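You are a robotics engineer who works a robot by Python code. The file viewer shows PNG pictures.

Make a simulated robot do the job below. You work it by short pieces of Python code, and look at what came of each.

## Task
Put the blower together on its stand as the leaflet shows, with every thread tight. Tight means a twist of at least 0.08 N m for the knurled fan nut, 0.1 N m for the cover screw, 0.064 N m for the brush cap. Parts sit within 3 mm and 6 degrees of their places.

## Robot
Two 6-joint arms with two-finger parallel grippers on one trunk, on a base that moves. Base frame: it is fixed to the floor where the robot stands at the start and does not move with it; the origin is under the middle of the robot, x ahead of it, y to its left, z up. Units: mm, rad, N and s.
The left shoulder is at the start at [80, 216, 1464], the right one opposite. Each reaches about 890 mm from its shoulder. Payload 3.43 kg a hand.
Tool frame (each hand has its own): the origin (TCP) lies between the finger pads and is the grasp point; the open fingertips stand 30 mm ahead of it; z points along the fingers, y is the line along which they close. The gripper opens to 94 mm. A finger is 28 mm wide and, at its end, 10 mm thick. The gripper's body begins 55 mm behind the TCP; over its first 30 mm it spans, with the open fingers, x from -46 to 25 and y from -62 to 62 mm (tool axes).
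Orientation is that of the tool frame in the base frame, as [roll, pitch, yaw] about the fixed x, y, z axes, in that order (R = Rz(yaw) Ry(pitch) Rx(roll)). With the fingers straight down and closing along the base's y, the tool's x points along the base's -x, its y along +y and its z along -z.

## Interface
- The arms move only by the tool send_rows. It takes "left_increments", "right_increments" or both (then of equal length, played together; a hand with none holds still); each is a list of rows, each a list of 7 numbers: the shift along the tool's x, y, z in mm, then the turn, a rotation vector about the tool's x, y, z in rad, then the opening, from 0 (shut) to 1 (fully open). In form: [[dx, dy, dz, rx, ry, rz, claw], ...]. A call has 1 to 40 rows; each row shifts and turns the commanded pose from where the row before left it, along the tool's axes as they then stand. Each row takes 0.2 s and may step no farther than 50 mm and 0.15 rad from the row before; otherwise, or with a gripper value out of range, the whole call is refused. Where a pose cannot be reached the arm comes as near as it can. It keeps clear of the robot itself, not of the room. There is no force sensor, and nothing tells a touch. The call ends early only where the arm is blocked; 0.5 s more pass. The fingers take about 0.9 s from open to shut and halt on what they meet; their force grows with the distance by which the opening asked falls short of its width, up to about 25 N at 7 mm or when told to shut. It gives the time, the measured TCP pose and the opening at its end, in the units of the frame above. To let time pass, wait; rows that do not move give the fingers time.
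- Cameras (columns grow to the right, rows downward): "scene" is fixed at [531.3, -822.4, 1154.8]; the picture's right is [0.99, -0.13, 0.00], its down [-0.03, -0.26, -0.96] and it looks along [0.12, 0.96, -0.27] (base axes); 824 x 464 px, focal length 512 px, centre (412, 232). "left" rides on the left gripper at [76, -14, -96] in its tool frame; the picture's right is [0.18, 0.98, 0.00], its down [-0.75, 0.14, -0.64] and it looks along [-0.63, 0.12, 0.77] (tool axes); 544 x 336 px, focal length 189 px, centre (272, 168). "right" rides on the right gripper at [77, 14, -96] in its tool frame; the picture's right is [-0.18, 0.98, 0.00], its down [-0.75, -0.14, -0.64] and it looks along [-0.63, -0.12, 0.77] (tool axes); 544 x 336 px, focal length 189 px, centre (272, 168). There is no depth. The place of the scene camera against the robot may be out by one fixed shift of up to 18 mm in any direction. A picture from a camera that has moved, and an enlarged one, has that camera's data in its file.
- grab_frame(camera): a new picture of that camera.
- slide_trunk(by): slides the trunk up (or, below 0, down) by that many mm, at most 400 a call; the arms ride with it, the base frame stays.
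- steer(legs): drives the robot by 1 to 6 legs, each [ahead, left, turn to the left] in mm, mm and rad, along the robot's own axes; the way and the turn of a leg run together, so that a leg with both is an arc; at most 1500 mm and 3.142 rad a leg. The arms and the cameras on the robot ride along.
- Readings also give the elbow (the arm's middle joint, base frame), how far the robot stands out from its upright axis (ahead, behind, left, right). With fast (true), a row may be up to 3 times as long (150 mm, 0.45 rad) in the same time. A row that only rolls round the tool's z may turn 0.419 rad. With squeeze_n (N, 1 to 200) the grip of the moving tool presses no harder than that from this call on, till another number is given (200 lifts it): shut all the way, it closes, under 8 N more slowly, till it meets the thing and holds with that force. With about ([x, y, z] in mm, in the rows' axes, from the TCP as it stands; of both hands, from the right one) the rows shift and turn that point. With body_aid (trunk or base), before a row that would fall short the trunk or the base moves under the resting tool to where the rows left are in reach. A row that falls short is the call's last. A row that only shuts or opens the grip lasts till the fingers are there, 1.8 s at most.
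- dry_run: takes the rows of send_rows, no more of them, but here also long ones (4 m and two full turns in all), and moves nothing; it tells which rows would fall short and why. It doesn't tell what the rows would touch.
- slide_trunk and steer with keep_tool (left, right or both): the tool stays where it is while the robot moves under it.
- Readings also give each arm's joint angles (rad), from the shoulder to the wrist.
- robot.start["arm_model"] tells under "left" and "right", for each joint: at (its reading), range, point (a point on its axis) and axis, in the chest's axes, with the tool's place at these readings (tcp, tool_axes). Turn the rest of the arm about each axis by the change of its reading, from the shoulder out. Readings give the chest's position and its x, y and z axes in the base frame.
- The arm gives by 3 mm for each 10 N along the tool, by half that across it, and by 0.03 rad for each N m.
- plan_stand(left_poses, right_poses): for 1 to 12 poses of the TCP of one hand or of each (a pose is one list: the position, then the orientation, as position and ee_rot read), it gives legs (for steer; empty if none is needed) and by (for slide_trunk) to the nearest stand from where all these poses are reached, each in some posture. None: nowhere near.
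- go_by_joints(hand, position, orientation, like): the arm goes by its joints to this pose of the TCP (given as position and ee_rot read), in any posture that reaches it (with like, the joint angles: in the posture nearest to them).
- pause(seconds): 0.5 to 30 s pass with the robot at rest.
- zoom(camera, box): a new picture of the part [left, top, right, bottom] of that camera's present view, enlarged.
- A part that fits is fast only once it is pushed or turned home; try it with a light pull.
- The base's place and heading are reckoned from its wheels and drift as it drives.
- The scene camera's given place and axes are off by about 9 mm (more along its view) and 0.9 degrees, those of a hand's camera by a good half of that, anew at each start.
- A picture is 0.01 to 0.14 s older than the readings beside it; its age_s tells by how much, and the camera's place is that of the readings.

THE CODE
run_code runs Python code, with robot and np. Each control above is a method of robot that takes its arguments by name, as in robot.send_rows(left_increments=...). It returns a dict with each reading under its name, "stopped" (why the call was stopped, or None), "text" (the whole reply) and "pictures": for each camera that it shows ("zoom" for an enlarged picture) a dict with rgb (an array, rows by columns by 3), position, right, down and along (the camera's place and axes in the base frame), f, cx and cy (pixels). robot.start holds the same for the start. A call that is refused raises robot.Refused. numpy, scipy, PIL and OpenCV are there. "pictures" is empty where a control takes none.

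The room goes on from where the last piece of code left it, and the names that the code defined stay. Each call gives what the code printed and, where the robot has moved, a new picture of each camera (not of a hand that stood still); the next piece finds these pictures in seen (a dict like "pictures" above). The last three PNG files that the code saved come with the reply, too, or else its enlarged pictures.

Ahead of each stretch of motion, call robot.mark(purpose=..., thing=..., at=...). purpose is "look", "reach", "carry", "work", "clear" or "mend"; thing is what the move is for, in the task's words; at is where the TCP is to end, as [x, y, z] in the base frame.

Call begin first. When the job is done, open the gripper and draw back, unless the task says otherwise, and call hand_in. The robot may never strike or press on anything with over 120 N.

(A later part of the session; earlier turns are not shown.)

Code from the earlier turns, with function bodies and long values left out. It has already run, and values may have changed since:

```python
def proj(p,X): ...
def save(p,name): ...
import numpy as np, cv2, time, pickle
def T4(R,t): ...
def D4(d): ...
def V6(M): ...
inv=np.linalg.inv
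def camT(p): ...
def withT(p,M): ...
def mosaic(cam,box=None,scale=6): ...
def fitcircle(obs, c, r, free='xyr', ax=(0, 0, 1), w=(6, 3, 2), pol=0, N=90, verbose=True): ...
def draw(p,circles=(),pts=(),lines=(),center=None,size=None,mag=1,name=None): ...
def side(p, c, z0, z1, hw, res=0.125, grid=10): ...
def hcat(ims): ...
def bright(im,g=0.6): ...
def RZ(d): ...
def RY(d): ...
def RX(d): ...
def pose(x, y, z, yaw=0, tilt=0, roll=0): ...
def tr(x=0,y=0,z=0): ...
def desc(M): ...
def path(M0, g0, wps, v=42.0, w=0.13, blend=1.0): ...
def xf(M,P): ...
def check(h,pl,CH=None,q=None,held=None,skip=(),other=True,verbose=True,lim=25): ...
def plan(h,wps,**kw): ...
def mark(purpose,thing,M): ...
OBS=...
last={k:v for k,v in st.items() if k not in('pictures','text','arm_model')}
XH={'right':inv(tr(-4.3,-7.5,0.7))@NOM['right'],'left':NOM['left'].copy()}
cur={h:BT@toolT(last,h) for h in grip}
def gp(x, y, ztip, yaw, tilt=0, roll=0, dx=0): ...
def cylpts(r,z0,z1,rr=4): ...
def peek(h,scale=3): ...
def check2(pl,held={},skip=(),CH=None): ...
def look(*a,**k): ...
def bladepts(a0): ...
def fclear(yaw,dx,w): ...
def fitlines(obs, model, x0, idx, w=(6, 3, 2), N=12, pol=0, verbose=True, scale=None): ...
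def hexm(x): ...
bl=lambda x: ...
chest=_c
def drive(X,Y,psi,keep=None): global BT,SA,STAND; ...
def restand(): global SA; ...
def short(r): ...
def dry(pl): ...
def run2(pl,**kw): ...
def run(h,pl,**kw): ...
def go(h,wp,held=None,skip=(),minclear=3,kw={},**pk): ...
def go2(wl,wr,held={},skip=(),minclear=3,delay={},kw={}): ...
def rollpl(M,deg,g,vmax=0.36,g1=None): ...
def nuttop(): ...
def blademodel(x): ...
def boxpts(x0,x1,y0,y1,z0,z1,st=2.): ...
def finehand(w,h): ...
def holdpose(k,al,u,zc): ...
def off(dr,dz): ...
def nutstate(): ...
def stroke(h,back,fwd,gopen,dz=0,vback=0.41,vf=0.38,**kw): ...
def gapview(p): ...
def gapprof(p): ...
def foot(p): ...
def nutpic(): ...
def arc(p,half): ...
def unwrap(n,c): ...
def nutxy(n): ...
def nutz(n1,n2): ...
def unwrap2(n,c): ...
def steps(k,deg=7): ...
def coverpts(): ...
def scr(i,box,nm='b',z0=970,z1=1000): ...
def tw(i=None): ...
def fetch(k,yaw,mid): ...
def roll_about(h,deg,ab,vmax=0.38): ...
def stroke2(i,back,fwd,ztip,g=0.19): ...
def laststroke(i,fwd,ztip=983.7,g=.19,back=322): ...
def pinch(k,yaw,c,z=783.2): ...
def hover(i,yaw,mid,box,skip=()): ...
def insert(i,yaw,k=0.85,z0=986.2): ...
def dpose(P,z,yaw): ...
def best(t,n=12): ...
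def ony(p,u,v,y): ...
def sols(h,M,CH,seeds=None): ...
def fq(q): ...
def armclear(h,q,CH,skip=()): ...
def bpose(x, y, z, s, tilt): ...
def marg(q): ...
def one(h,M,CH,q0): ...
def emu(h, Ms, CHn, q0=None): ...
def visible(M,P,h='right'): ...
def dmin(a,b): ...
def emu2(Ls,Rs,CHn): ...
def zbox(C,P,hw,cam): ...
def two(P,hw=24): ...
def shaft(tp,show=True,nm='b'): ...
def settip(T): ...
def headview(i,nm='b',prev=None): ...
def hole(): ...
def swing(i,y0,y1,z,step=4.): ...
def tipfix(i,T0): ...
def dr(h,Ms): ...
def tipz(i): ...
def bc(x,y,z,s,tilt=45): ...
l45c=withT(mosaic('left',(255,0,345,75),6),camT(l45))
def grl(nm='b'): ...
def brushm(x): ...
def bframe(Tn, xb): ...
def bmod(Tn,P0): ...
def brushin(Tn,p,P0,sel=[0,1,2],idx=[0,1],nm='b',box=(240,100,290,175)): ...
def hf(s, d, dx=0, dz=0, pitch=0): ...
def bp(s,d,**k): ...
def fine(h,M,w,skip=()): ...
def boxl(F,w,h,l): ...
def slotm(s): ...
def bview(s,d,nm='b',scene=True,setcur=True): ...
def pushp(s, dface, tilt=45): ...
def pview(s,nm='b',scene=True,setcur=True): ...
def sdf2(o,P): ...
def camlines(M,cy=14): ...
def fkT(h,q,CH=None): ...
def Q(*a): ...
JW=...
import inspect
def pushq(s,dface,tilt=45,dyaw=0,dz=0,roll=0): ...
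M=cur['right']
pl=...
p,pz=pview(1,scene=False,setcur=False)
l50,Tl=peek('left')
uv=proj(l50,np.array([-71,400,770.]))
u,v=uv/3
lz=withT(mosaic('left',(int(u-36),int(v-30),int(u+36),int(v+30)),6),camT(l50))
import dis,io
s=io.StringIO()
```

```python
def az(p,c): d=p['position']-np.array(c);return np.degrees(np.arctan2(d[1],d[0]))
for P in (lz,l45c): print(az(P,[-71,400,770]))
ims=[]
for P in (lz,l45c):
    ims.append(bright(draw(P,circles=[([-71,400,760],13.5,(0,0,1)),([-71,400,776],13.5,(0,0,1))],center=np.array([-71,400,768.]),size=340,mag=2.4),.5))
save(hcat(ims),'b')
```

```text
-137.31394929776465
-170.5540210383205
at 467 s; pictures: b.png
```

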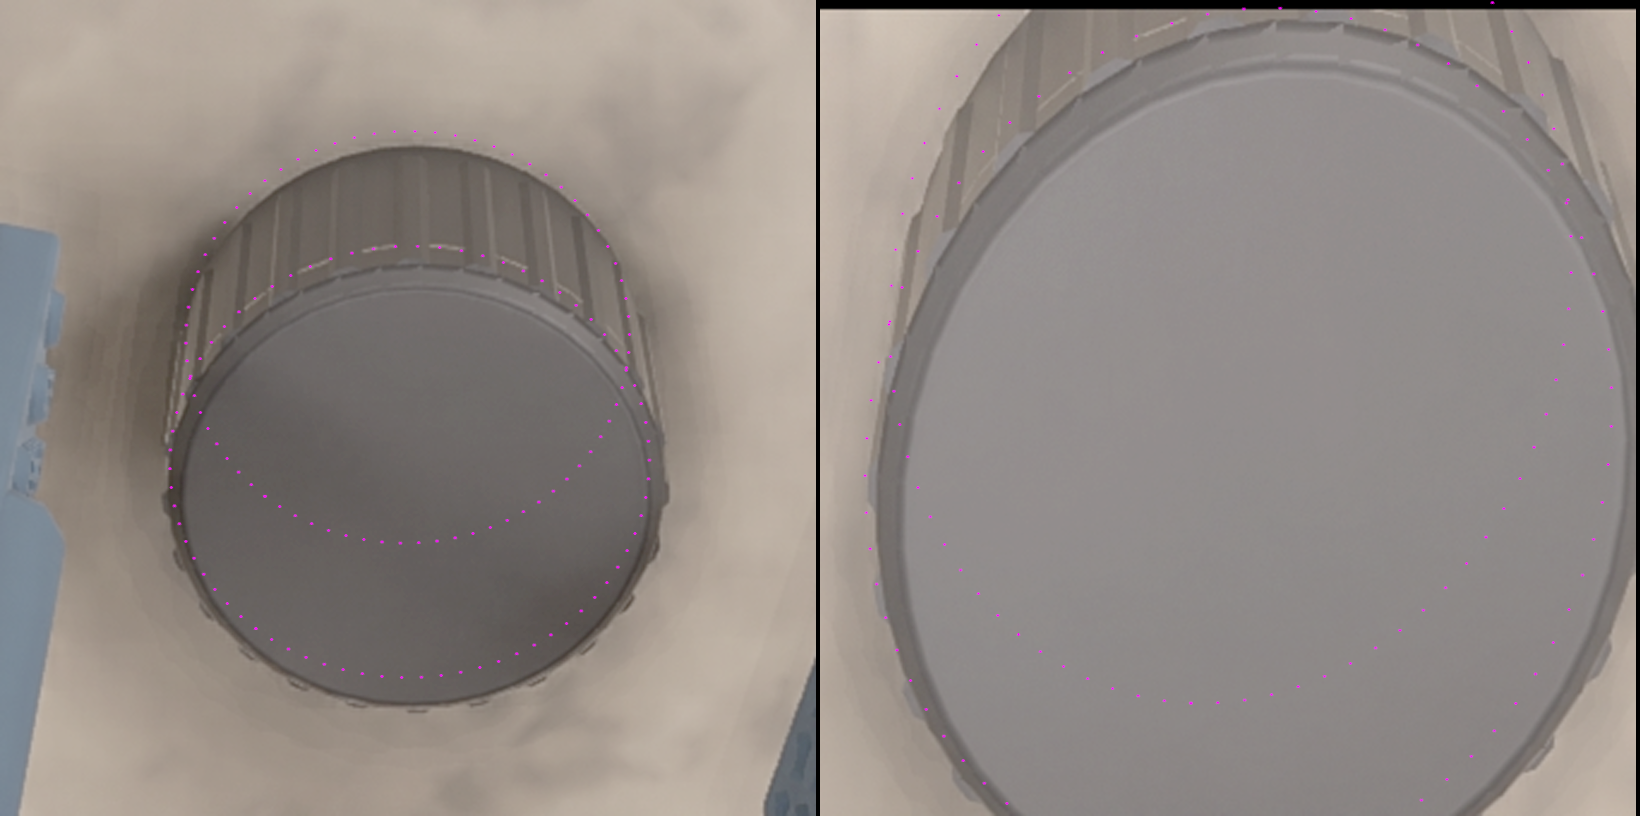

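```python
def edgefit(P,circs,x0,w=(8,4,2.5),N=60):
    # circs(x)-> list of (centre,r,e1,e2,a0,a1)
    from scipy.optimize import least_squares
    from scipy.ndimage import map_coordinates,gaussian_filter
    x=np.array(x0,float)
    def pts(x,da=0):
        o=[]
        for pi,c,r,e1,e2,a0,a1 in circs(x):
            a=np.radians(np.linspace(a0,a1,N))+da
            o.append(proj(P[pi],np.array(c)+r*(np.outer(np.cos(a),e1)+np.outer(np.sin(a),e2))))
        return o
    G=[gaussian_filter(p['rgb'].astype(float).mean(2),.8) for p in P]
    for ww in w:
        U=pts(x);U2=pts(x,.01);E=[];Nn=[]
        for (pi,*_),u,u2 in zip(circs(x),U,U2):
            t=u2-u;t/=np.linalg.norm(t,axis=1)[:,None];n=np.stack([t[:,1],-t[:,0]],1)
            s=np.arange(-ww,ww+.01,.1);S=u[:,None]+s[None,:,None]*n[:,None]
            I=map_coordinates(G[pi],[S[...,1]-.5,S[...,0]-.5],order=3,mode='nearest');g=np.abs(np.gradient(I,axis=1))
            E.append(u+s[g.argmax(1)][:,None]*n);Nn.append(n)
        f=lambda x: np.concatenate([((u-e)*n).sum(1) for u,e,n in zip(pts(x),E,Nn)])
        r=least_squares(f,x,loss='soft_l1',f_scale=.5);x=r.x
    J=r.jac;sd=np.sqrt(np.diag(np.linalg.pinv(J.T@J)))*np.median(np.abs(r.fun))*1.5
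    print('fit',x.round(2),'sd',sd.round(2),'med',np.median(np.abs(r.fun)).round(2));return x
ex,ey,ez=np.eye(3)
a=az(lz,[-71,400,770])
cf=lambda x:[(0,[x[0],x[1],760],x[2],ex,ey,a-55,a+55),(0,[x[0],x[1],x[3]],x[2],ex,ey,a+95,a+265),(0,[x[0],x[1],x[3]],x[2],ex,ey,a-55,a+55)]
x=edgefit([lz],cf,[-70,400.8,13.7,776])
im=bright(draw(lz,circles=[([x[0],x[1],760],x[2],(0,0,1)),([x[0],x[1],x[3]],x[2],(0,0,1))],center=np.array([-71,400,768.]),size=340,mag=2.4),.5)
save(hcat([im,bright(side(lz,x[:2],756,782,20,res=.04,grid=5),.5)]),'b')
```

```text
fit [-70.26 401.1   13.92 776.82] sd [0.03 0.03 0.02 0.07] med 0.49
at 467 s; pictures: b.png
```

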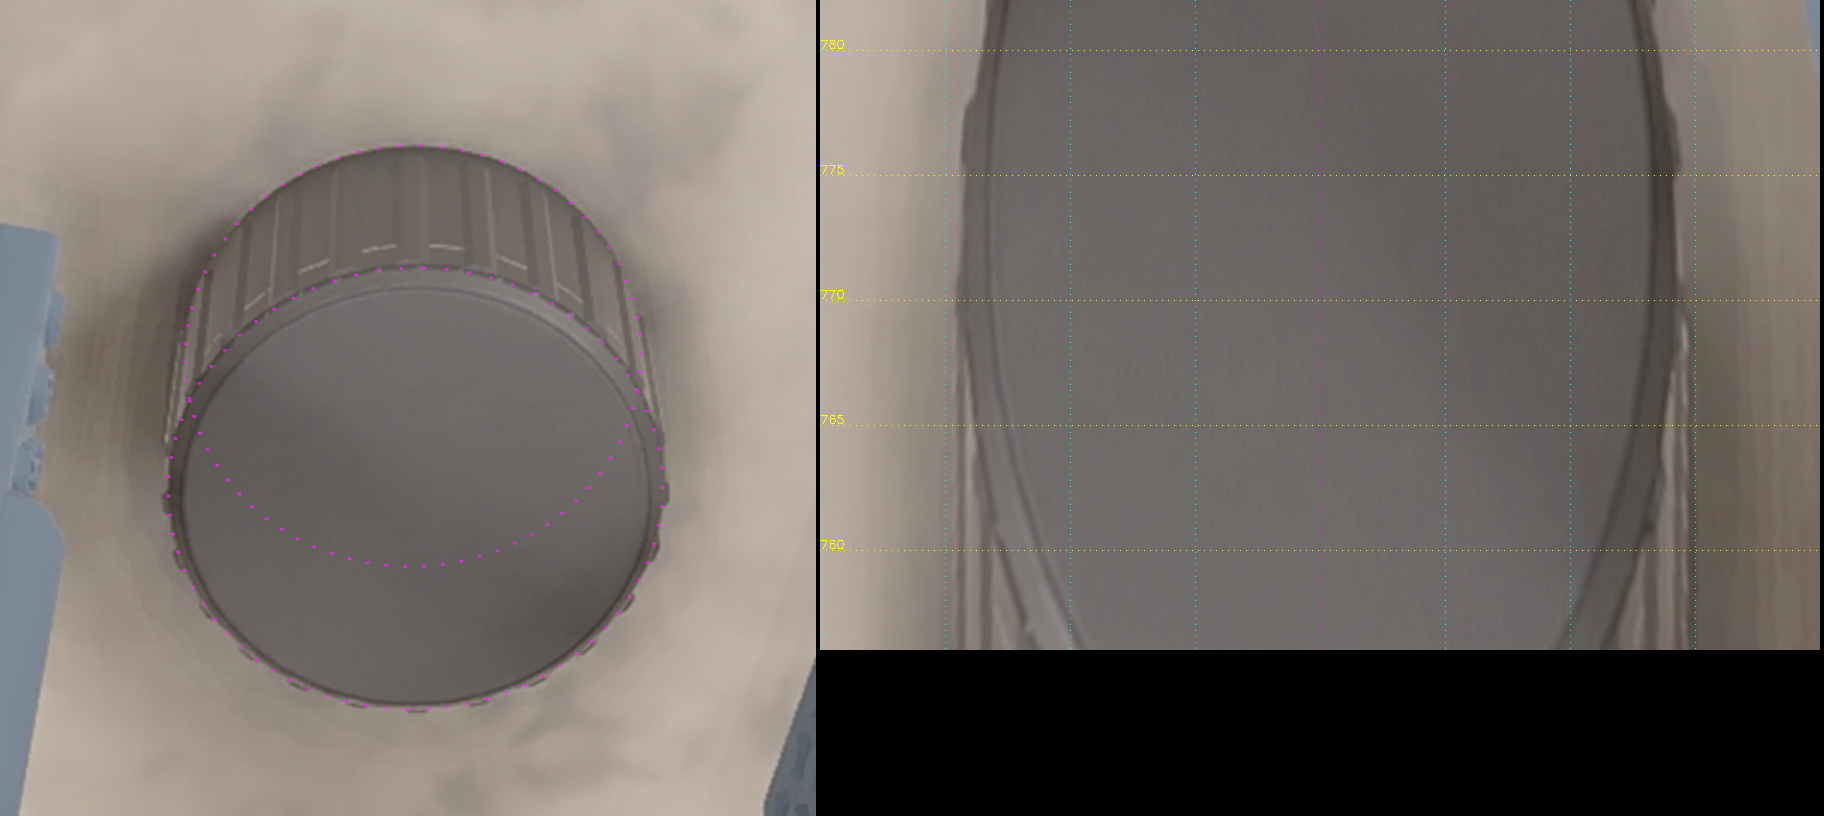

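```python
CAP2=np.array([x[0],x[1]]);CAPR=13.92;CAPH=776.82-760
save(bright(draw(p,circles=[([0,0,820.56],43.96,(0,0,1)),([0,0,820.56],36.1,(0,0,1))],center=np.array([0,40,830.]),size=300,mag=3),.6),'b')
M1=pushq(1,24,45,-6,dz=0)
M2=gp(-30,118,832,72,0)@np.eye(4)
Mh=gp(-78,171,786,50)
def mixR(A,B,k,tip):
    d=V6(T4(A[:3,:3].T@B[:3,:3],[0,0,0]));R=A[:3,:3]@D4(d*k)[:3,:3];return T4(R,tip)@tr(0,0,-30)
M2=mixR(M1,Mh,.45,[-30,115,820])
wp=[(M1,0.1),(M2,.3),(Mh,.46)]
pl=plan('right',wp);ok,b,qs=check('right',pl,skip=('holders',))
print(len(pl),[fq(q) for q in qs[::2]]);print([armclear('right',q,chest()) for q in qs]);print([fine('right',M,g*94,skip=('holders',))[0] for M,g in pl])
print(dry({'right':pl}))
```

```text
right rows 10 unreach [] q_end [-0.81  0.16  0.    1.35  0.   -1.51 -0.06] maxdq 0.18 
  near {('hand', 'rim'): (15.2, 0), ('hand', 'tube'): (15.3, 0), ('hand', 'cup'): (18.8, 0), ('hand', 'outlet'): (-7.4, 4), ('hand', 'cover'): (12.7, 0), ('hand', 'cap1'): (12.2, 8)}
10 ['[-0.74 0.61 0.58 -0.49 -1.80 -0.66]', '[-0.76 0.55 0.75 -0.37 -1.82 -0.56]', '[-0.76 0.40 1.04 -0.22 -1.80 -0.42]', '[-0.78 0.27 1.23 -0.09 -1.69 -0.23]', '[-0.81 0.17 1.35 -0.00 -1.53 -0.07]']
[(45, 'outlet'), (55, 'outlet'), (52, 'outlet'), (49, 'outlet'), (49, 'outlet'), (48, 'outlet'), (46, 'outlet'), (46, 'outlet'), (46, 'outlet'), (46, 'outlet')]
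[(5.9, 'outlet'), (8.3, 'outlet'), (4.8, 'outlet'), (0.6, 'outlet'), (-5.4, 'outlet'), (-0.7, 'outlet'), (17.2, 'outlet'), (13.9, 'cap1'), (11.2, 'cap1'), (11.8, 'cap1')]
True
at 467 s; pictures: scene, b.png
```

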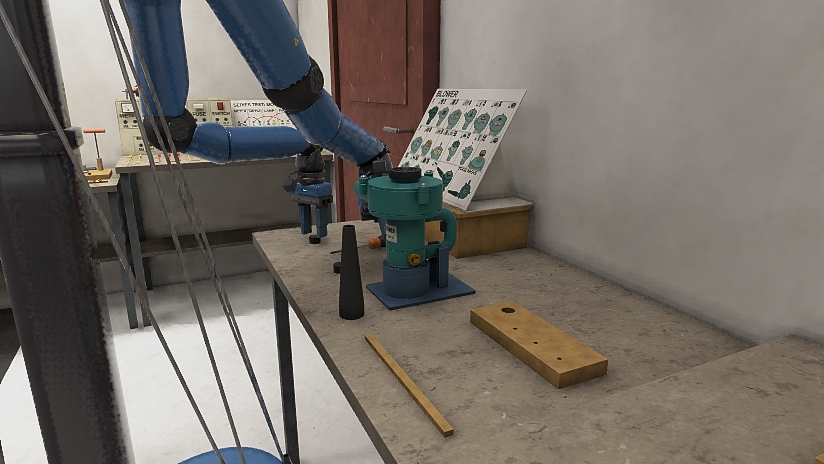

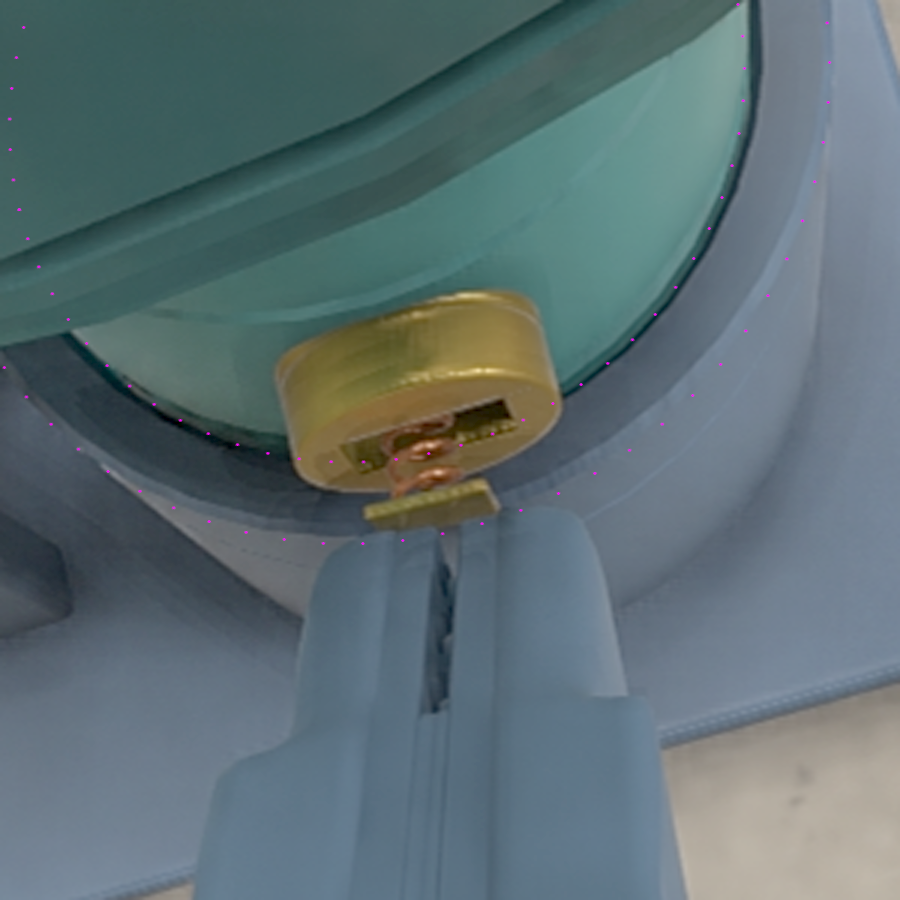

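```python
def evalp(h,wp,held=None,skip=(),**k):
    pl=plan(h,wp,**k);ok,b,qs=check(h,pl,held=held,skip=skip)
    print([fq(q) for q in qs[::3]]);print('arm',min(armclear(h,q,chest()) for q in qs));print('fine',[fine(h,M,g*94,skip=skip)[0] for M,g in pl])
    return pl,qs
for tip2,k2 in (([-8,140,822],.4),([-5,150,818],.5),([-15,150,818],.4)):
    M1=pushq(1,28,44,-6,dz=0)
    M2=mixR(M1,Mh,k2,tip2);M3=mixR(M1,Mh,.85,[-55,178,800])
    wp=[(M1,0.1),(M2,.3),(M3,.46),(Mh,.46)]
    pl,qs=evalp('right',wp,skip=('holders',))
```

```text
right rows 10 unreach [] q_end [-0.81  0.16  0.    1.35  0.   -1.51 -0.06] maxdq 0.15 
  near {('hand', 'rim'): (15.3, 0), ('hand', 'tube'): (15.7, 0), ('hand', 'cup'): (19.2, 0), ('hand', 'outlet'): (6.0, 5), ('hand', 'cover'): (12.8, 0), ('hand', 'cap1'): (13.1, 9)}
['[-0.74 0.61 0.58 -0.49 -1.80 -0.66]', '[-0.77 0.59 0.71 -0.28 -1.75 -0.47]', '[-0.80 0.35 1.13 -0.08 -1.66 -0.22]', '[-0.81 0.16 1.35 0.00 -1.51 -0.06]']
arm (45, 'outlet')
fine [(6.1, 'outlet'), (12.8, 'outlet'), (14.2, 'outlet'), (12.5, 'outlet'), (4.3, 'outlet'), (-0.5, 'outlet'), (18.8, 'outlet'), (18.9, 'cap1'), (12.2, 'cap1'), (11.8, 'cap1')]
right rows 10 unreach [] q_end [-0.81  0.16  0.    1.35  0.   -1.51 -0.06] maxdq 0.15 
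  near {('hand', 'rim'): (15.3, 0), ('hand', 'tube'): (15.6, 0), ('hand', 'cup'): (19.2, 0), ('hand', 'outlet'): (5.3, 5), ('hand', 'cover'): (12.7, 0), ('hand', 'cap1'): (13.1, 9)}
['[-0.74 0.61 0.58 -0.49 -1.80 -0.66]', '[-0.76 0.59 0.70 -0.29 -1.74 -0.47]', '[-0.79 0.36 1.11 -0.09 -1.66 -0.22]', '[-0.81 0.16 1.35 0.00 -1.51 -0.06]']
arm (45, 'outlet')
fine [(6.1, 'outlet'), (12.6, 'outlet'), (13.0, 'outlet'), (10.7, 'outlet'), (5.7, 'outlet'), (0.6, 'outlet'), (15.5, 'outlet'), (18.9, 'cap1'), (12.2, 'cap1'), (11.8, 'cap1')]
right rows 10 unreach [] q_end [-0.81  0.16  0.    1.35  0.   -1.51 -0.06] maxdq 0.16 
  near {('hand', 'rim'): (15.3, 0), ('hand', 'tube'): (15.7, 0), ('hand', 'cup'): (19.2, 0), ('hand', 'outlet'): (11.8, 5), ('hand', 'cover'): (12.8, 0), ('hand', 'cap1'): (13.1, 9)}
['[-0.74 0.61 0.58 -0.49 -1.80 -0.66]', '[-0.79 0.60 0.68 -0.27 -1.73 -0.45]', '[-0.80 0.36 1.12 -0.08 -1.66 -0.21]', '[-0.81 0.16 1.35 0.00 -1.51 -0.06]']
arm (45, 'outlet')
fine [(6.1, 'outlet'), (12.6, 'outlet'), (15.0, 'outlet'), (14.0, 'outlet'), (8.8, 'outlet'), (5.4, 'outlet'), (21.5, 'outlet'), (18.8, 'cap1'), (12.2, 'cap1'), (11.8, 'cap1')]
at 467 s; pictures: none, as the robot has not moved
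```

```python
for tip2,k2,tip3,k3 in (([-25,150,815],.3,[-68,180,798],.7),([-25,165,815],.4,[-66,188,798],.8)):
    M1=pushq(1,28,44,-6,dz=0)
    M2=mixR(M1,Mh,k2,tip2);M3=mixR(M1,Mh,k3,tip3)
    wp=[(M1,0.1),(M2,.3),(M3,.46),(Mh,.46)]
    pl,qs=evalp('right',wp,skip=('holders',));print(dry({'right':pl}))
```

```text
right rows 10 unreach [] q_end [-0.81  0.16  0.    1.35  0.   -1.51 -0.06] maxdq 0.2 
  near {('hand', 'rim'): (15.4, 0), ('hand', 'tube'): (15.8, 0), ('hand', 'cup'): (19.3, 0), ('hand', 'outlet'): (12.6, 1), ('hand', 'cover'): (12.9, 0), ('hand', 'cap1'): (13.1, 9)}
['[-0.74 0.61 0.58 -0.49 -1.80 -0.66]', '[-0.83 0.61 0.64 -0.26 -1.71 -0.40]', '[-0.85 0.33 1.14 -0.07 -1.65 -0.16]', '[-0.81 0.16 1.35 0.00 -1.51 -0.06]']
arm (45, 'outlet')
fine [(6.0, 'outlet'), (12.9, 'outlet'), (17.4, 'outlet'), (19.1, 'outlet'), (18.1, 'outlet'), (21.7, 'cap1'), (19.1, 'cap1'), (14.9, 'cap1'), (12.2, 'cap1'), (11.8, 'cap1')]
True
right rows 10 unreach [] q_end [-0.81  0.16  0.    1.35  0.   -1.51 -0.06] maxdq 0.18 
  near {('hand', 'rim'): (15.4, 0), ('hand', 'tube'): (15.8, 0), ('hand', 'cup'): (19.3, 0), ('hand', 'outlet'): (13.3, 1), ('hand', 'cover'): (12.9, 0), ('hand', 'cap1'): (13.1, 9)}
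['[-0.74 0.61 0.58 -0.49 -1.80 -0.66]', '[-0.82 0.63 0.62 -0.26 -1.71 -0.41]', '[-0.84 0.36 1.10 -0.08 -1.65 -0.17]', '[-0.81 0.16 1.35 0.00 -1.51 -0.06]']
arm (45, 'outlet')
fine [(6.0, 'outlet'), (12.9, 'outlet'), (17.4, 'outlet'), (20.5, 'outlet'), (23.2, 'outlet'), (23.4, 'outlet'), (23.8, 'cap1'), (17.9, 'cap1'), (12.6, 'cap1'), (11.8, 'cap1')]
True
at 467 s; pictures: scene
```

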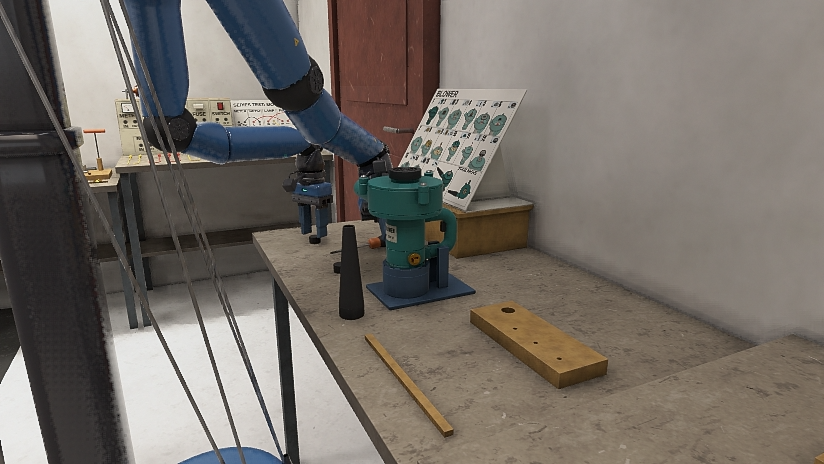

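```python
M1=pushq(1,28,44,-6,dz=0);Mh=gp(-78,171,783,50)
M2=mixR(M1,Mh,.3,[-25,152,815]);M3=mixR(M1,Mh,.72,[-68,181,798])
wp=[(M1,0.0),(M2,.3),(M3,.46),(Mh,.46)]
mark('reach','brush cap',gp(-78,171,768.5,50))
r=go('right',wp,skip=('holders',),kw=dict(squeeze_n=200))
r50=look('right')
u,v=proj(r50,np.array([-78,171,770.]))/3
rz=withT(mosaic('right',(int(u-36),int(v-30),int(u+36),int(v+30)),6),camT(r50))
save(bright(draw(rz,circles=[([-78,171,760],CAPR,(0,0,1)),([-78,171,760+CAPH],CAPR,(0,0,1))],mag=2.4),.5),'b')
```

```text
right rows 10 unreach [] q_end [-0.81  0.16  0.    1.34  0.   -1.5  -0.06] maxdq 0.2 
  near {('hand', 'rim'): (15.4, 0), ('hand', 'tube'): (15.8, 0), ('hand', 'cup'): (19.3, 0), ('hand', 'outlet'): (12.7, 1), ('hand', 'cover'): (12.9, 0), ('hand', 'cap1'): (11.1, 9), ('hand', 'table'): (22.0, 9)}
t 469.2 right read p=[-76.99 170.46 810.67] zaxis=[ 0.002 -0.    -1.   ] yaw=49.88 w 42.9
loc n 893 med 0.034 sd [0.01 0.01 0.  ]
right seen p=[-77.06 171.4  811.97] zaxis=[ 0.002 -0.    -1.   ] yaw=49.88 diff(tool) [-0.91 -0.47  1.03] [ 0.002 -0.001  0.002]
at 469 s; pictures: scene, right, a.png, b.png
```

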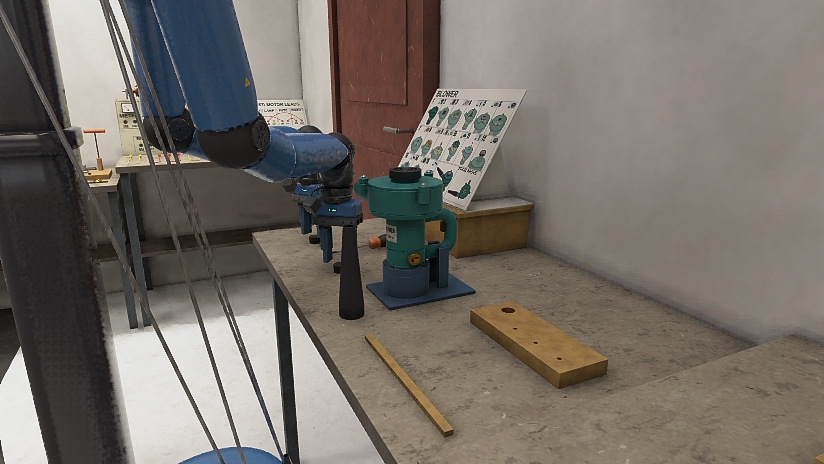

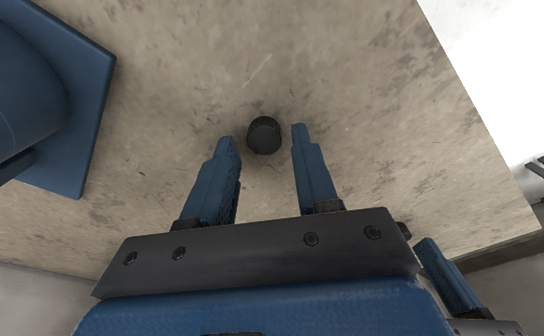

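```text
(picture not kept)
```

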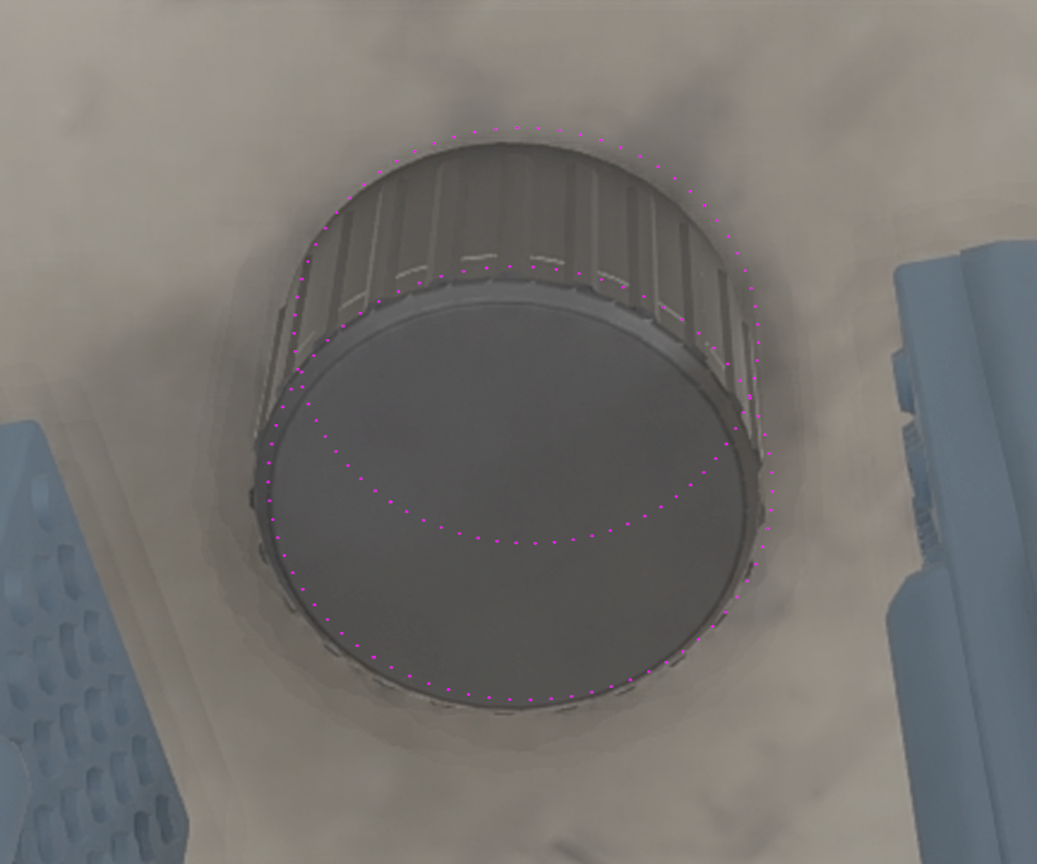

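```python
a=az(rz,[-78,171,770])
cf=lambda x:[(0,[x[0],x[1],760],x[2],ex,ey,a-55,a+55),(0,[x[0],x[1],x[3]],x[2],ex,ey,a+95,a+265),(0,[x[0],x[1],x[3]],x[2],ex,ey,a-55,a+55)]
x=edgefit([rz],cf,[-77,171.2,13.9,776.8]);CAP1=x[:2].copy()
look('left')
GL=gp(*CAP2,768,30);GR=gp(*CAP1,768,50)
print(V6(inv(cur['left'])@GL).round(3),V6(inv(cur['right'])@GR).round(3))
mark('reach','brush caps',GR)
pl={'left':path(cur['left'],.46,[(GL,.39)],v=6),'right':path(cur['right'],.46,[(GR,.39)],v=6)}
print({k:len(v) for k,v in pl.items()})
if dry(pl): run2(pl)
l51,Tl=peek('left');r51,Tr=peek('right')
print(xf(inv(Tl),np.array([*CAP2,760])),xf(inv(Tr),np.array([*CAP1,760])))
```

```text
fit [-76.95 170.91  13.84 776.91] sd [0.02 0.02 0.01 0.04] med 0.34
loc n 403 med 0.039 sd [0.01 0.02 0.01]
left seen p=[-70.61 401.78 810.58] zaxis=[ 0.    -0.003 -1.   ] yaw=29.86 diff(tool) [-0.57 -0.03  0.42] [0. 0. 0.]
[ 0.024 -0.737 12.586 -0.002 -0.001 -0.002] [ 0.312 -0.367 13.972 -0.002  0.001 -0.002]
{'left': 5, 'right': 5}
t 470.4 left read p=[-70.71 398.5  798.91] zaxis=[ 0.004  0.004 -1.   ] yaw=29.94 w 37.1
t 470.4 right read p=[-77.62 169.49 799.67] zaxis=[ 0.    -0.002 -1.   ] yaw=49.88 w 37.3
loc n 375 med 0.044 sd [0.01 0.02 0.01]
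left seen p=[-70.31 400.76 798.78] zaxis=[ 0.004  0.005 -1.   ] yaw=29.84 diff(tool) [ 0.21 -0.26 -0.78] [-0.003 -0.006  0.003]
loc n 778 med 0.038 sd [0.01 0.01 0.  ]
right seen p=[-77.51 170.15 798.9 ] zaxis=[ 0.001 -0.001 -1.   ] yaw=49.87 diff(tool) [ 0.94 -0.06 -0.9 ] [0.001 0.001 0.002]
[ 0.02   0.154 38.786] [-0.974  0.114 38.894]
at 470 s; pictures: scene, right, left, a.png
```

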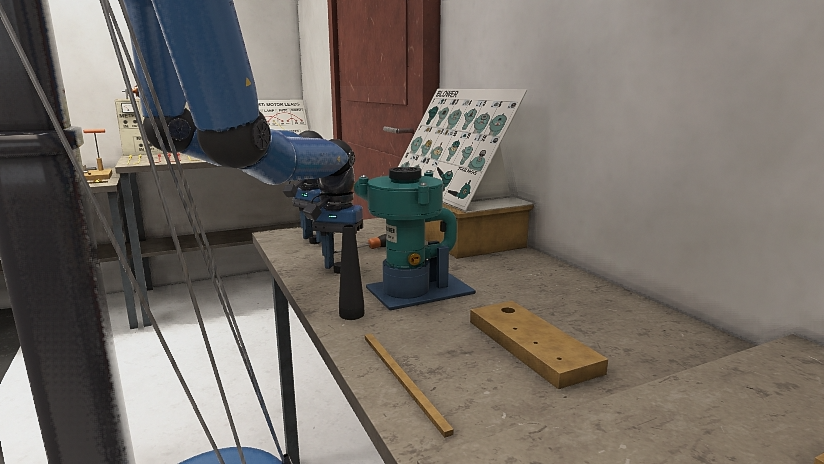

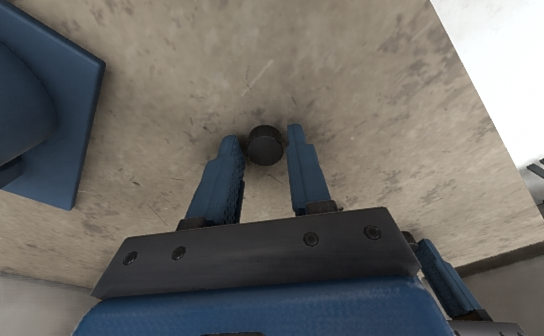

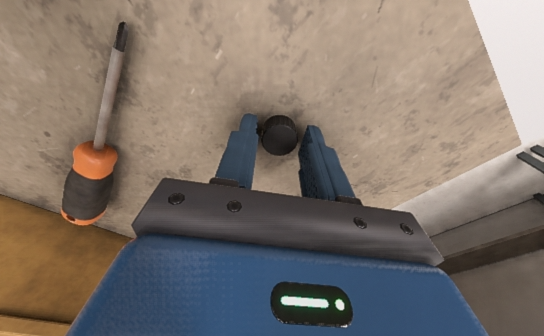

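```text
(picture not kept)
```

```python
cur['left']=Tl.copy();cur['right']=Tr.copy()
ML=Tl@tr(0,0,.6);MR=Tr@tr(-.75,0,.65)
pl={'left':[(ML,.39),(ML,.39),(ML,0.)],'right':[(MR,.39),(MR,.39),(MR,0.)]}
run2(pl,squeeze_n=200)
l52=look('left');r52=look('right')
def capfit(h,p,x0=(0,0,38.2,0,0),show=True,both=True):
    # cap pose in the tool frame from the hand picture: x,y,z of the open end, tilt about x,y
    Tn=camT(p)@inv(XH[h]);u,v=proj(p,xf(Tn,np.array([0,0,30.])))/3
    pz=withT(mosaic(h,(int(u-34),int(v-36),int(u+34),int(v+30)),6),camT(p))
    return pz,Tn
zl,Tl=capfit('left',l52);zr_,Tr=capfit('right',r52)
print(xf(inv(Tl),np.array([*CAP2,760])),xf(inv(Tr),np.array([*CAP1,760])))
save(hcat([bright(draw(z_,circles=[([*c,760],13.9,(0,0,1)),([*c,776.85],13.9,(0,0,1))],mag=2.2),.5) for z_,c in ((zl,CAP2),(zr_,CAP1))]),'b')
```

```text
t 471.6 left read p=[-70.35 399.96 797.1 ] zaxis=[ 0.002  0.004 -1.   ] yaw=29.94 w 27.3
t 471.6 right read p=[-76.3  170.64 797.47] zaxis=[ 0.    -0.002 -1.   ] yaw=49.88 w 26.6
loc n 386 med 0.044 sd [0.01 0.02 0.01]
left seen p=[-70.61 401.26 797.34] zaxis=[ 0.003  0.005 -1.   ] yaw=29.87 diff(tool) [0.01 0.57 0.85] [-0.     0.001 -0.001]
loc n 799 med 0.037 sd [0.01 0.01 0.  ]
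right seen p=[-76.65 171.26 798.29] zaxis=[ 0.001 -0.001 -1.   ] yaw=49.86 diff(tool) [-0.65  0.05 -0.04] [ 0. -0.  0.]
[-0.028 -0.418 37.34 ] [ 0.443  0.061 38.287]
at 472 s; pictures: scene, right, left, a.png, b.png
```

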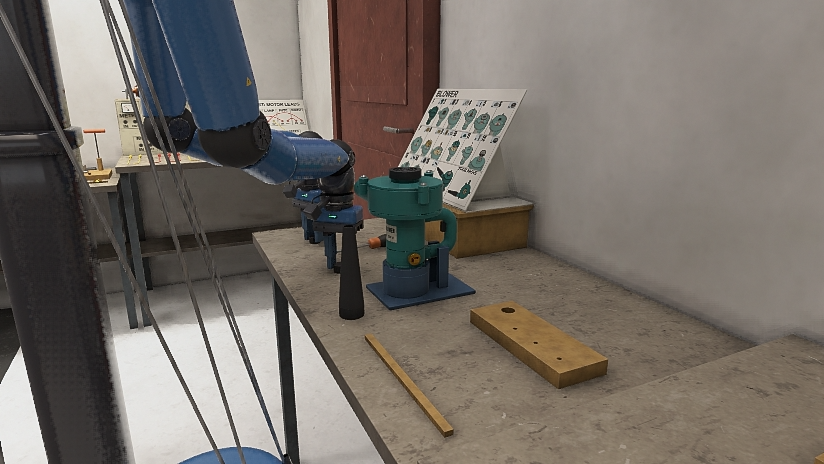

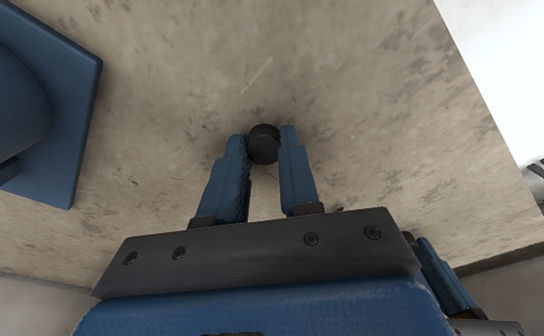

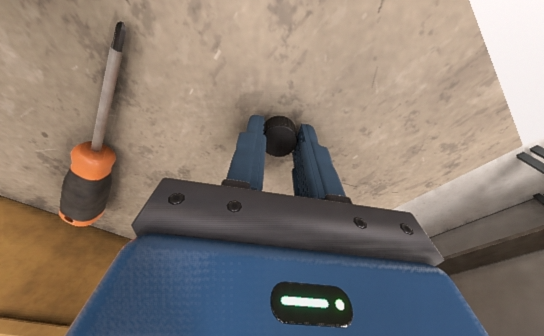

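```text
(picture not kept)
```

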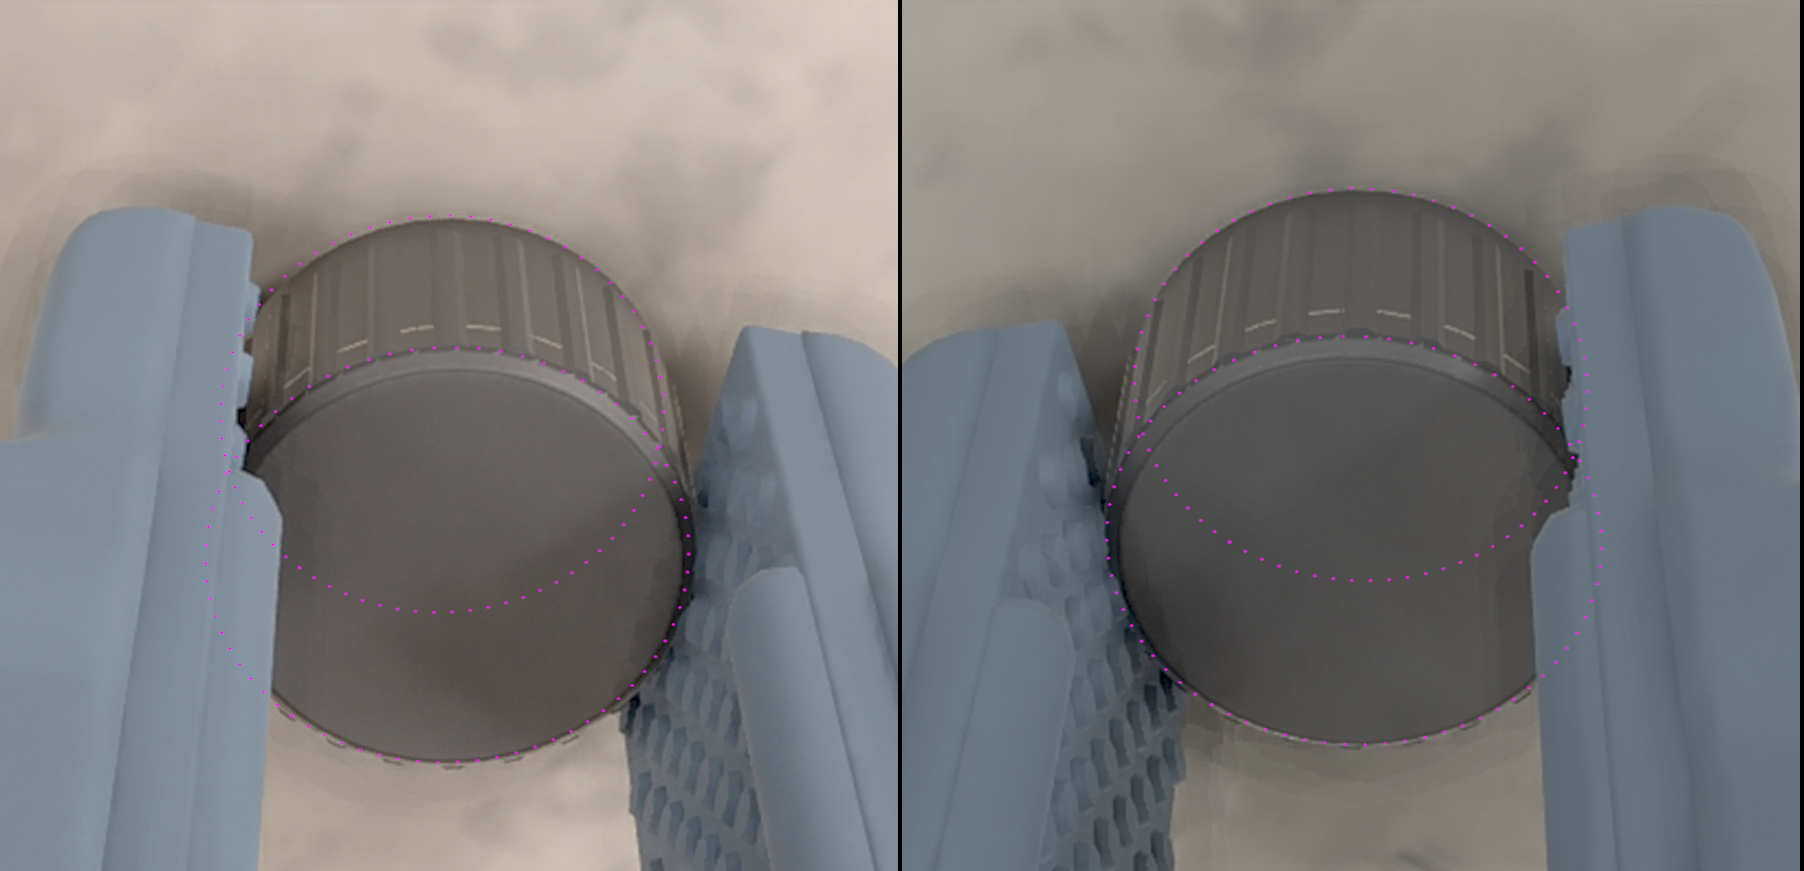

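```python
def capfit2(h,pz,Tn,x0,fixr=False):
    pt=withT(pz,inv(Tn)@camT(pz));a=az(pt,[0,0,30]);sg=1 if h=='left' else -1
    def cf(x):
        x=list(x)+list(x0[len(x):]);R=RX(x[3])@RY(x[4]);c=np.array(x[:3]);e1,e2,e3=R.T
        rng=(-40,50) if h=='left' else (-50,40)
        rb=(-50,45) if h=='left' else (-45,50)
        return [(0,c,13.88,e1,e2,*rng),(0,c-16.87*e3,13.88,e1,e2,*rng),(0,c-16.87*e3,13.88,e1,e2,180+rb[0],180+rb[1])]
    x=edgefit([pt],cf,x0[:3] if fixr else x0,w=(4,3,2),N=50)
    x=np.array(list(x)+list(x0[len(x):]))
    return T4(RX(x[3])@RY(x[4]),x[:3]),x
PC={};PCx={}
PC['left'],PCx['left']=capfit2('left',zl,Tl,[0,-.2,37.3,0,0]);PC['right'],PCx['right']=capfit2('right',zr_,Tr,[.4,0,38.3,0,0])
capfit2('left',zl,Tl,[0,-.2,37.3,0,0],True);capfit2('right',zr_,Tr,[.4,0,38.3,0,0],True)
RC=np.array([[0,1,0],[0,0,1],[1,0,0.]])
def axT(s,d,roll=0): return hf(s,d)@T4(RC@RZ(roll),[0,0,0])   # frame on the holder axis, z inward, x up at roll 0
SIDE={'right':-1,'left':1}
def tipT(h,dface,roll=0): return axT(SIDE[h],-dface,roll)@tr(0,0,-30)
print(desc(tipT('right',4)),tipT('right',4)[:3,0])
OBS['driver']=('b',(-66,278,760),(46,320,779));OBS['driverH']=('b',(40,278,760),(146,320,794))
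del OBS['cap1'],OBS['cap2']
qq={'right':Q(.4,.17,1.18,1.48,-1.96,1.33),'left':Q(-.07,.08,1.29,1.58,-1.5,1.37)}
for z in (1429,1410,1400,1390,1380,1360,1340,1320,1300):
    CHz=chest();CHz=tr(0,0,z-CHz[2,3])@CHz
    o=[]
    for h in ('right','left'):
        q,m=one(h,tipT(h,4),CHz,qq[h]);o.append('%s %s m%.2f %s'%(h,fq(q),m,armclear(h,q,CHz)))
    print(z,' | '.join(o))
for h in ('right','left'):
    print(h,[(r_,fine(h,tipT(h,4,r_),36,skip=('holders','brushM','cup','tube'))[0]) for r_ in (-140,-130,-125,-120,-110,-90,-60,0,60,86,100,110)])
    print(h,[(r_,fine(h,tipT(h,4,r_),36,skip=('holders','brushM'))[0]) for r_ in (-120,-90,-60,0,60)])
```

```text
fit [-0.21  0.04 37.65 -0.05  0.55] sd [0.02 0.02 0.04 0.06 0.03] med 0.2
fit [ 0.21 -0.04 38.7  -0.08  0.2 ] sd [0.03 0.02 0.04 0.07 0.03] med 0.22
fit [-0.35  0.04 37.72] sd [0.06 0.03 0.1 ] med 0.47
fit [ 0.15 -0.07 38.73] sd [0.03 0.02 0.05] med 0.28
p=[ -1.42 -75.35 842.1 ] zaxis=[0.014 1.    0.   ] yaw=-90.80 [0. 0. 1.]
1429 right [0.42 0.48 0.22 1.25 -1.78 0.66] m-1.00 (60, 'block') | left [-0.07 0.45 0.22 1.61 -1.52 0.67] m-1.00 (31, 'driverH')
1410 right [0.41 0.50 0.22 1.26 -1.82 0.67] m-1.00 (44, 'block') | left [-0.07 0.31 0.55 1.60 -1.53 0.86] m0.47 (24, 'driverH')
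1400 right [0.41 0.39 0.46 1.30 -1.87 0.81] m0.14 (41, 'block') | left [-0.07 0.26 0.67 1.60 -1.53 0.94] m0.48 (24, 'driverH')
1390 right [0.41 0.33 0.61 1.33 -1.89 0.90] m0.12 (41, 'block') | left [-0.07 0.23 0.77 1.60 -1.53 1.00] m0.48 (24, 'driverH')
1380 right [0.41 0.29 0.72 1.35 -1.90 0.97] m0.10 (41, 'block') | left [-0.07 0.20 0.85 1.60 -1.53 1.05] m0.48 (24, 'driverH')
1360 right [0.41 0.23 0.89 1.39 -1.92 1.08] m0.08 (41, 'block') | left [-0.07 0.15 0.99 1.59 -1.52 1.14] m0.48 (24, 'driverH')
1340 right [0.41 0.19 1.02 1.42 -1.94 1.17] m0.07 (41, 'block') | left [-0.07 0.11 1.11 1.59 -1.52 1.23] m0.48 (24, 'driverH')
1320 right [0.41 0.15 1.13 1.45 -1.95 1.26] m0.06 (41, 'block') | left [-0.07 0.09 1.22 1.58 -1.52 1.30] m0.48 (24, 'driverH')
1300 right [0.41 0.13 1.23 1.48 -1.96 1.34] m0.05 (41, 'block') | left [-0.07 0.06 1.31 1.58 -1.52 1.37] m0.49 (24, 'driverH')
right [(-140, (2.2, 'table')), (-130, (14.1, 'table')), (-125, (20.9, 'table')), (-120, (27.9, 'table')), (-110, (24.8, 'block')), (-90, (24.5, 'block')), (-60, (25.4, 'block')), (0, (26.7, 'block')), (60, (27.9, 'table')), (86, (22.9, 'block')), (100, (9.6, 'block')), (110, (-6.0, 'block'))]
right [(-120, (1.4, 'cup')), (-90, (1.4, 'cup')), (-60, (1.4, 'cup')), (0, (8.9, 'cup')), (60, (1.4, 'cup'))]
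left [(-140, (-13.5, 'table')), (-130, (-7.3, 'table')), (-125, (-2.0, 'table')), (-120, (3.9, 'table')), (-110, (17.5, 'table')), (-90, (24.2, 'driverH')), (-60, (24.3, 'driverH')), (0, (24.2, 'driverH')), (60, (24.1, 'driverH')), (86, (24.3, 'driverH')), (100, (24.3, 'driverH')), (110, (24.5, 'driverH'))]
left [(-120, (2.8, 'cup')), (-90, (2.8, 'cup')), (-60, (2.8, 'cup')), (0, (9.6, 'cup')), (60, (2.8, 'cup'))]
at 472 s; pictures: none, as the robot has not moved
```

```python
PC['left']=tr(-0.03,0,37.34);PC['right']=tr(0.42,0,38.29)
def capT(h,d,roll=0): return axT(SIDE[h],d,roll)@inv(PC[h])
print(JW)
CH=chest();DZ=39
HR=tr(0,0,DZ)@capT('right',-12,-20);HL=tr(0,0,DZ)@capT('left',-12,-20)
qR,m=one('right',HR,CH,Q(.41,.33,.61,1.33,-1.89,.5));print(fq(qR),m)
qL,m=one('left',HL,CH,Q(-.07,.23,.77,1.6,-1.53,.6));print(fq(qL),m)
print(np.round(last['right_joint angles'],2),np.round(last['left_joint angles'],2))
for M in (gp(-95,165,860,50),gp(-110,140,960,45),gp(-125,60,1005,35),gp(-110,-50,1000,20),pose(-50,-140,975,60,40,180)@tr(0,0,-30)):
    q,m=one('right',M,CH,last['right_joint angles']);print(desc(M),fq(q),round(m,2),fine('right',M,28)[:2],armclear('right',q,CH))
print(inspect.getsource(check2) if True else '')
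```

```text
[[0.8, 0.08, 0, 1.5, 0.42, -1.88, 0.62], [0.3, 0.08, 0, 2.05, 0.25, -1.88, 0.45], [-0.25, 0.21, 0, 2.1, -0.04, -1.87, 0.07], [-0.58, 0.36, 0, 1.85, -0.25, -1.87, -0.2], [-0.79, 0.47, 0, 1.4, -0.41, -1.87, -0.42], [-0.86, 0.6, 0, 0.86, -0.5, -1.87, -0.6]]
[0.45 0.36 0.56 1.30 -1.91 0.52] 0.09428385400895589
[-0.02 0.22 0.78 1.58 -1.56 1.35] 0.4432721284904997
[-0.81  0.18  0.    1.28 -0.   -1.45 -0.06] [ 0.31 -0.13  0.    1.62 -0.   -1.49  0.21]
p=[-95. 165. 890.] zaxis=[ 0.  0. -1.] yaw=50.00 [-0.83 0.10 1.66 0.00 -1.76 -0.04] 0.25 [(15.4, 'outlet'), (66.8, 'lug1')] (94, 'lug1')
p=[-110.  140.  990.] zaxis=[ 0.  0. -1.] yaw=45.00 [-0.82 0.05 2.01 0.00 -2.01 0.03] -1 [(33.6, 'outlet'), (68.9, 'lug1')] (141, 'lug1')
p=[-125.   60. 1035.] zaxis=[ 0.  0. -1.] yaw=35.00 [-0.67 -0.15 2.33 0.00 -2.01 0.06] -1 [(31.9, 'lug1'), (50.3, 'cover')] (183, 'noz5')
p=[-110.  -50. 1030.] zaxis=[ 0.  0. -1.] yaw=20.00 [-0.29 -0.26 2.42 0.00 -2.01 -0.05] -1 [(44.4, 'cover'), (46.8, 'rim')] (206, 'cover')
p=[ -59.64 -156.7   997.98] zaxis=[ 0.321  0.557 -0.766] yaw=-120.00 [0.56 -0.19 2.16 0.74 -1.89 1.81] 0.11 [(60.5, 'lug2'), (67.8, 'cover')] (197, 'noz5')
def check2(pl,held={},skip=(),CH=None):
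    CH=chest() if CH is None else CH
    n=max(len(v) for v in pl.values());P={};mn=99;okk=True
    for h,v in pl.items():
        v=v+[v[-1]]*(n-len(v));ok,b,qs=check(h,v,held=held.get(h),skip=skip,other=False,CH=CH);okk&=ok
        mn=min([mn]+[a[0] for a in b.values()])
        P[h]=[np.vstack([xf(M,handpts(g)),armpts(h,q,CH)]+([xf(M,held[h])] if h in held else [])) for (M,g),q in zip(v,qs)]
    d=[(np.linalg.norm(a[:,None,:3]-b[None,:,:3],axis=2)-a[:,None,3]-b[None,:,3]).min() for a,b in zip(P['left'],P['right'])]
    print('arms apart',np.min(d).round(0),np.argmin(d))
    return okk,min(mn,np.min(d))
at 472 s; pictures: none, as the robot has not moved
```

```python
capP={h:xf(PC[h],cylpts(14.4,-17.5,0)[:,:3]) for h in PC}
capP={h:np.hstack([v,np.full((len(v),1),4.)]) for h,v in capP.items()}
JR=[Q(-.83,.10,1.62,0,-1.72,-.04),Q(-.76,.10,1.97,0,-1.87,0),Q(-.40,.08,2.17,0,-1.87,.05),Q(.1,.02,2.15,.25,-1.87,.3),Q(.52,.03,1.75,.75,-1.87,.5),Q(.58,.17,1.15,1.15,-1.87,.55)]
def fkM(h,q):
    M=fkT(h,np.array(q,float));return M
for q in JR:
    M=fkM('right',q);print(desc(M),xf(M,np.array([0,0,38.])).round(0),fine('right',M,28)[:2],armclear('right',np.array(q),CH))
print(desc(fkM('right',last['right_joint angles'])),desc(cur['right']),desc(HR))
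print([(r_,fine('left',tipT('left',4,r_),36,skip=('holders','brushM','cup','tube'))[0]) for r_ in (115,120,125,130,135,140)])
```

```text
p=[-94.51 164.3  876.93] zaxis=[ 0. -0. -1.] yaw=50.00 [-95. 164. 839.] [(14.6, 'outlet'), (66.0, 'lug1')] (88, 'lug1')
p=[-62.06 157.34 989.94] zaxis=[ 0.144  0.137 -0.98 ] yaw=43.70 [-57. 163. 953.] [(26.4, 'outlet'), (68.4, 'cover')] (130, 'lug1')
p=[  20.58   35.47 1050.26] zaxis=[ 0.341  0.145 -0.929] yaw=20.41 [  34.   41. 1015.] [(17.6, 'inlet'), (39.3, 'cover')] (143, 'cover')
p=[  28.75 -115.17 1024.37] zaxis=[ 0.301  0.208 -0.931] yaw=-14.42 [  40. -107.  989.] [(26.4, 'lug2'), (30.0, 'cover')] (158, 'noz5')
p=[   0.22 -176.56  944.13] zaxis=[ 0.198  0.637 -0.745] yaw=-54.70 [   8. -152.  916.] [(55.3, 'lug2'), (69.8, 'rim')] (168, 'noz5')
p=[   5.38 -149.7   900.19] zaxis=[ 0.156  0.94  -0.305] yaw=-86.60 [  11. -114.  889.] [(49.3, 'floor'), (49.6, 'rim')] (157, 'block')
p=[-74.83 170.68 798.11] zaxis=[ 0.002 -0.001 -1.   ] yaw=49.85 p=[-76.65 171.26 798.29] zaxis=[ 0.001 -0.001 -1.   ] yaw=49.86 p=[ -1.51 -91.64 880.71] zaxis=[0.014 1.    0.   ] yaw=-90.80
[(115, (24.1, 'driverH')), (120, (24.3, 'driverH')), (125, (20.9, 'table')), (130, (14.1, 'table')), (135, (7.9, 'table')), (140, (2.2, 'table'))]
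at 472 s; pictures: none, as the robot has not moved
```

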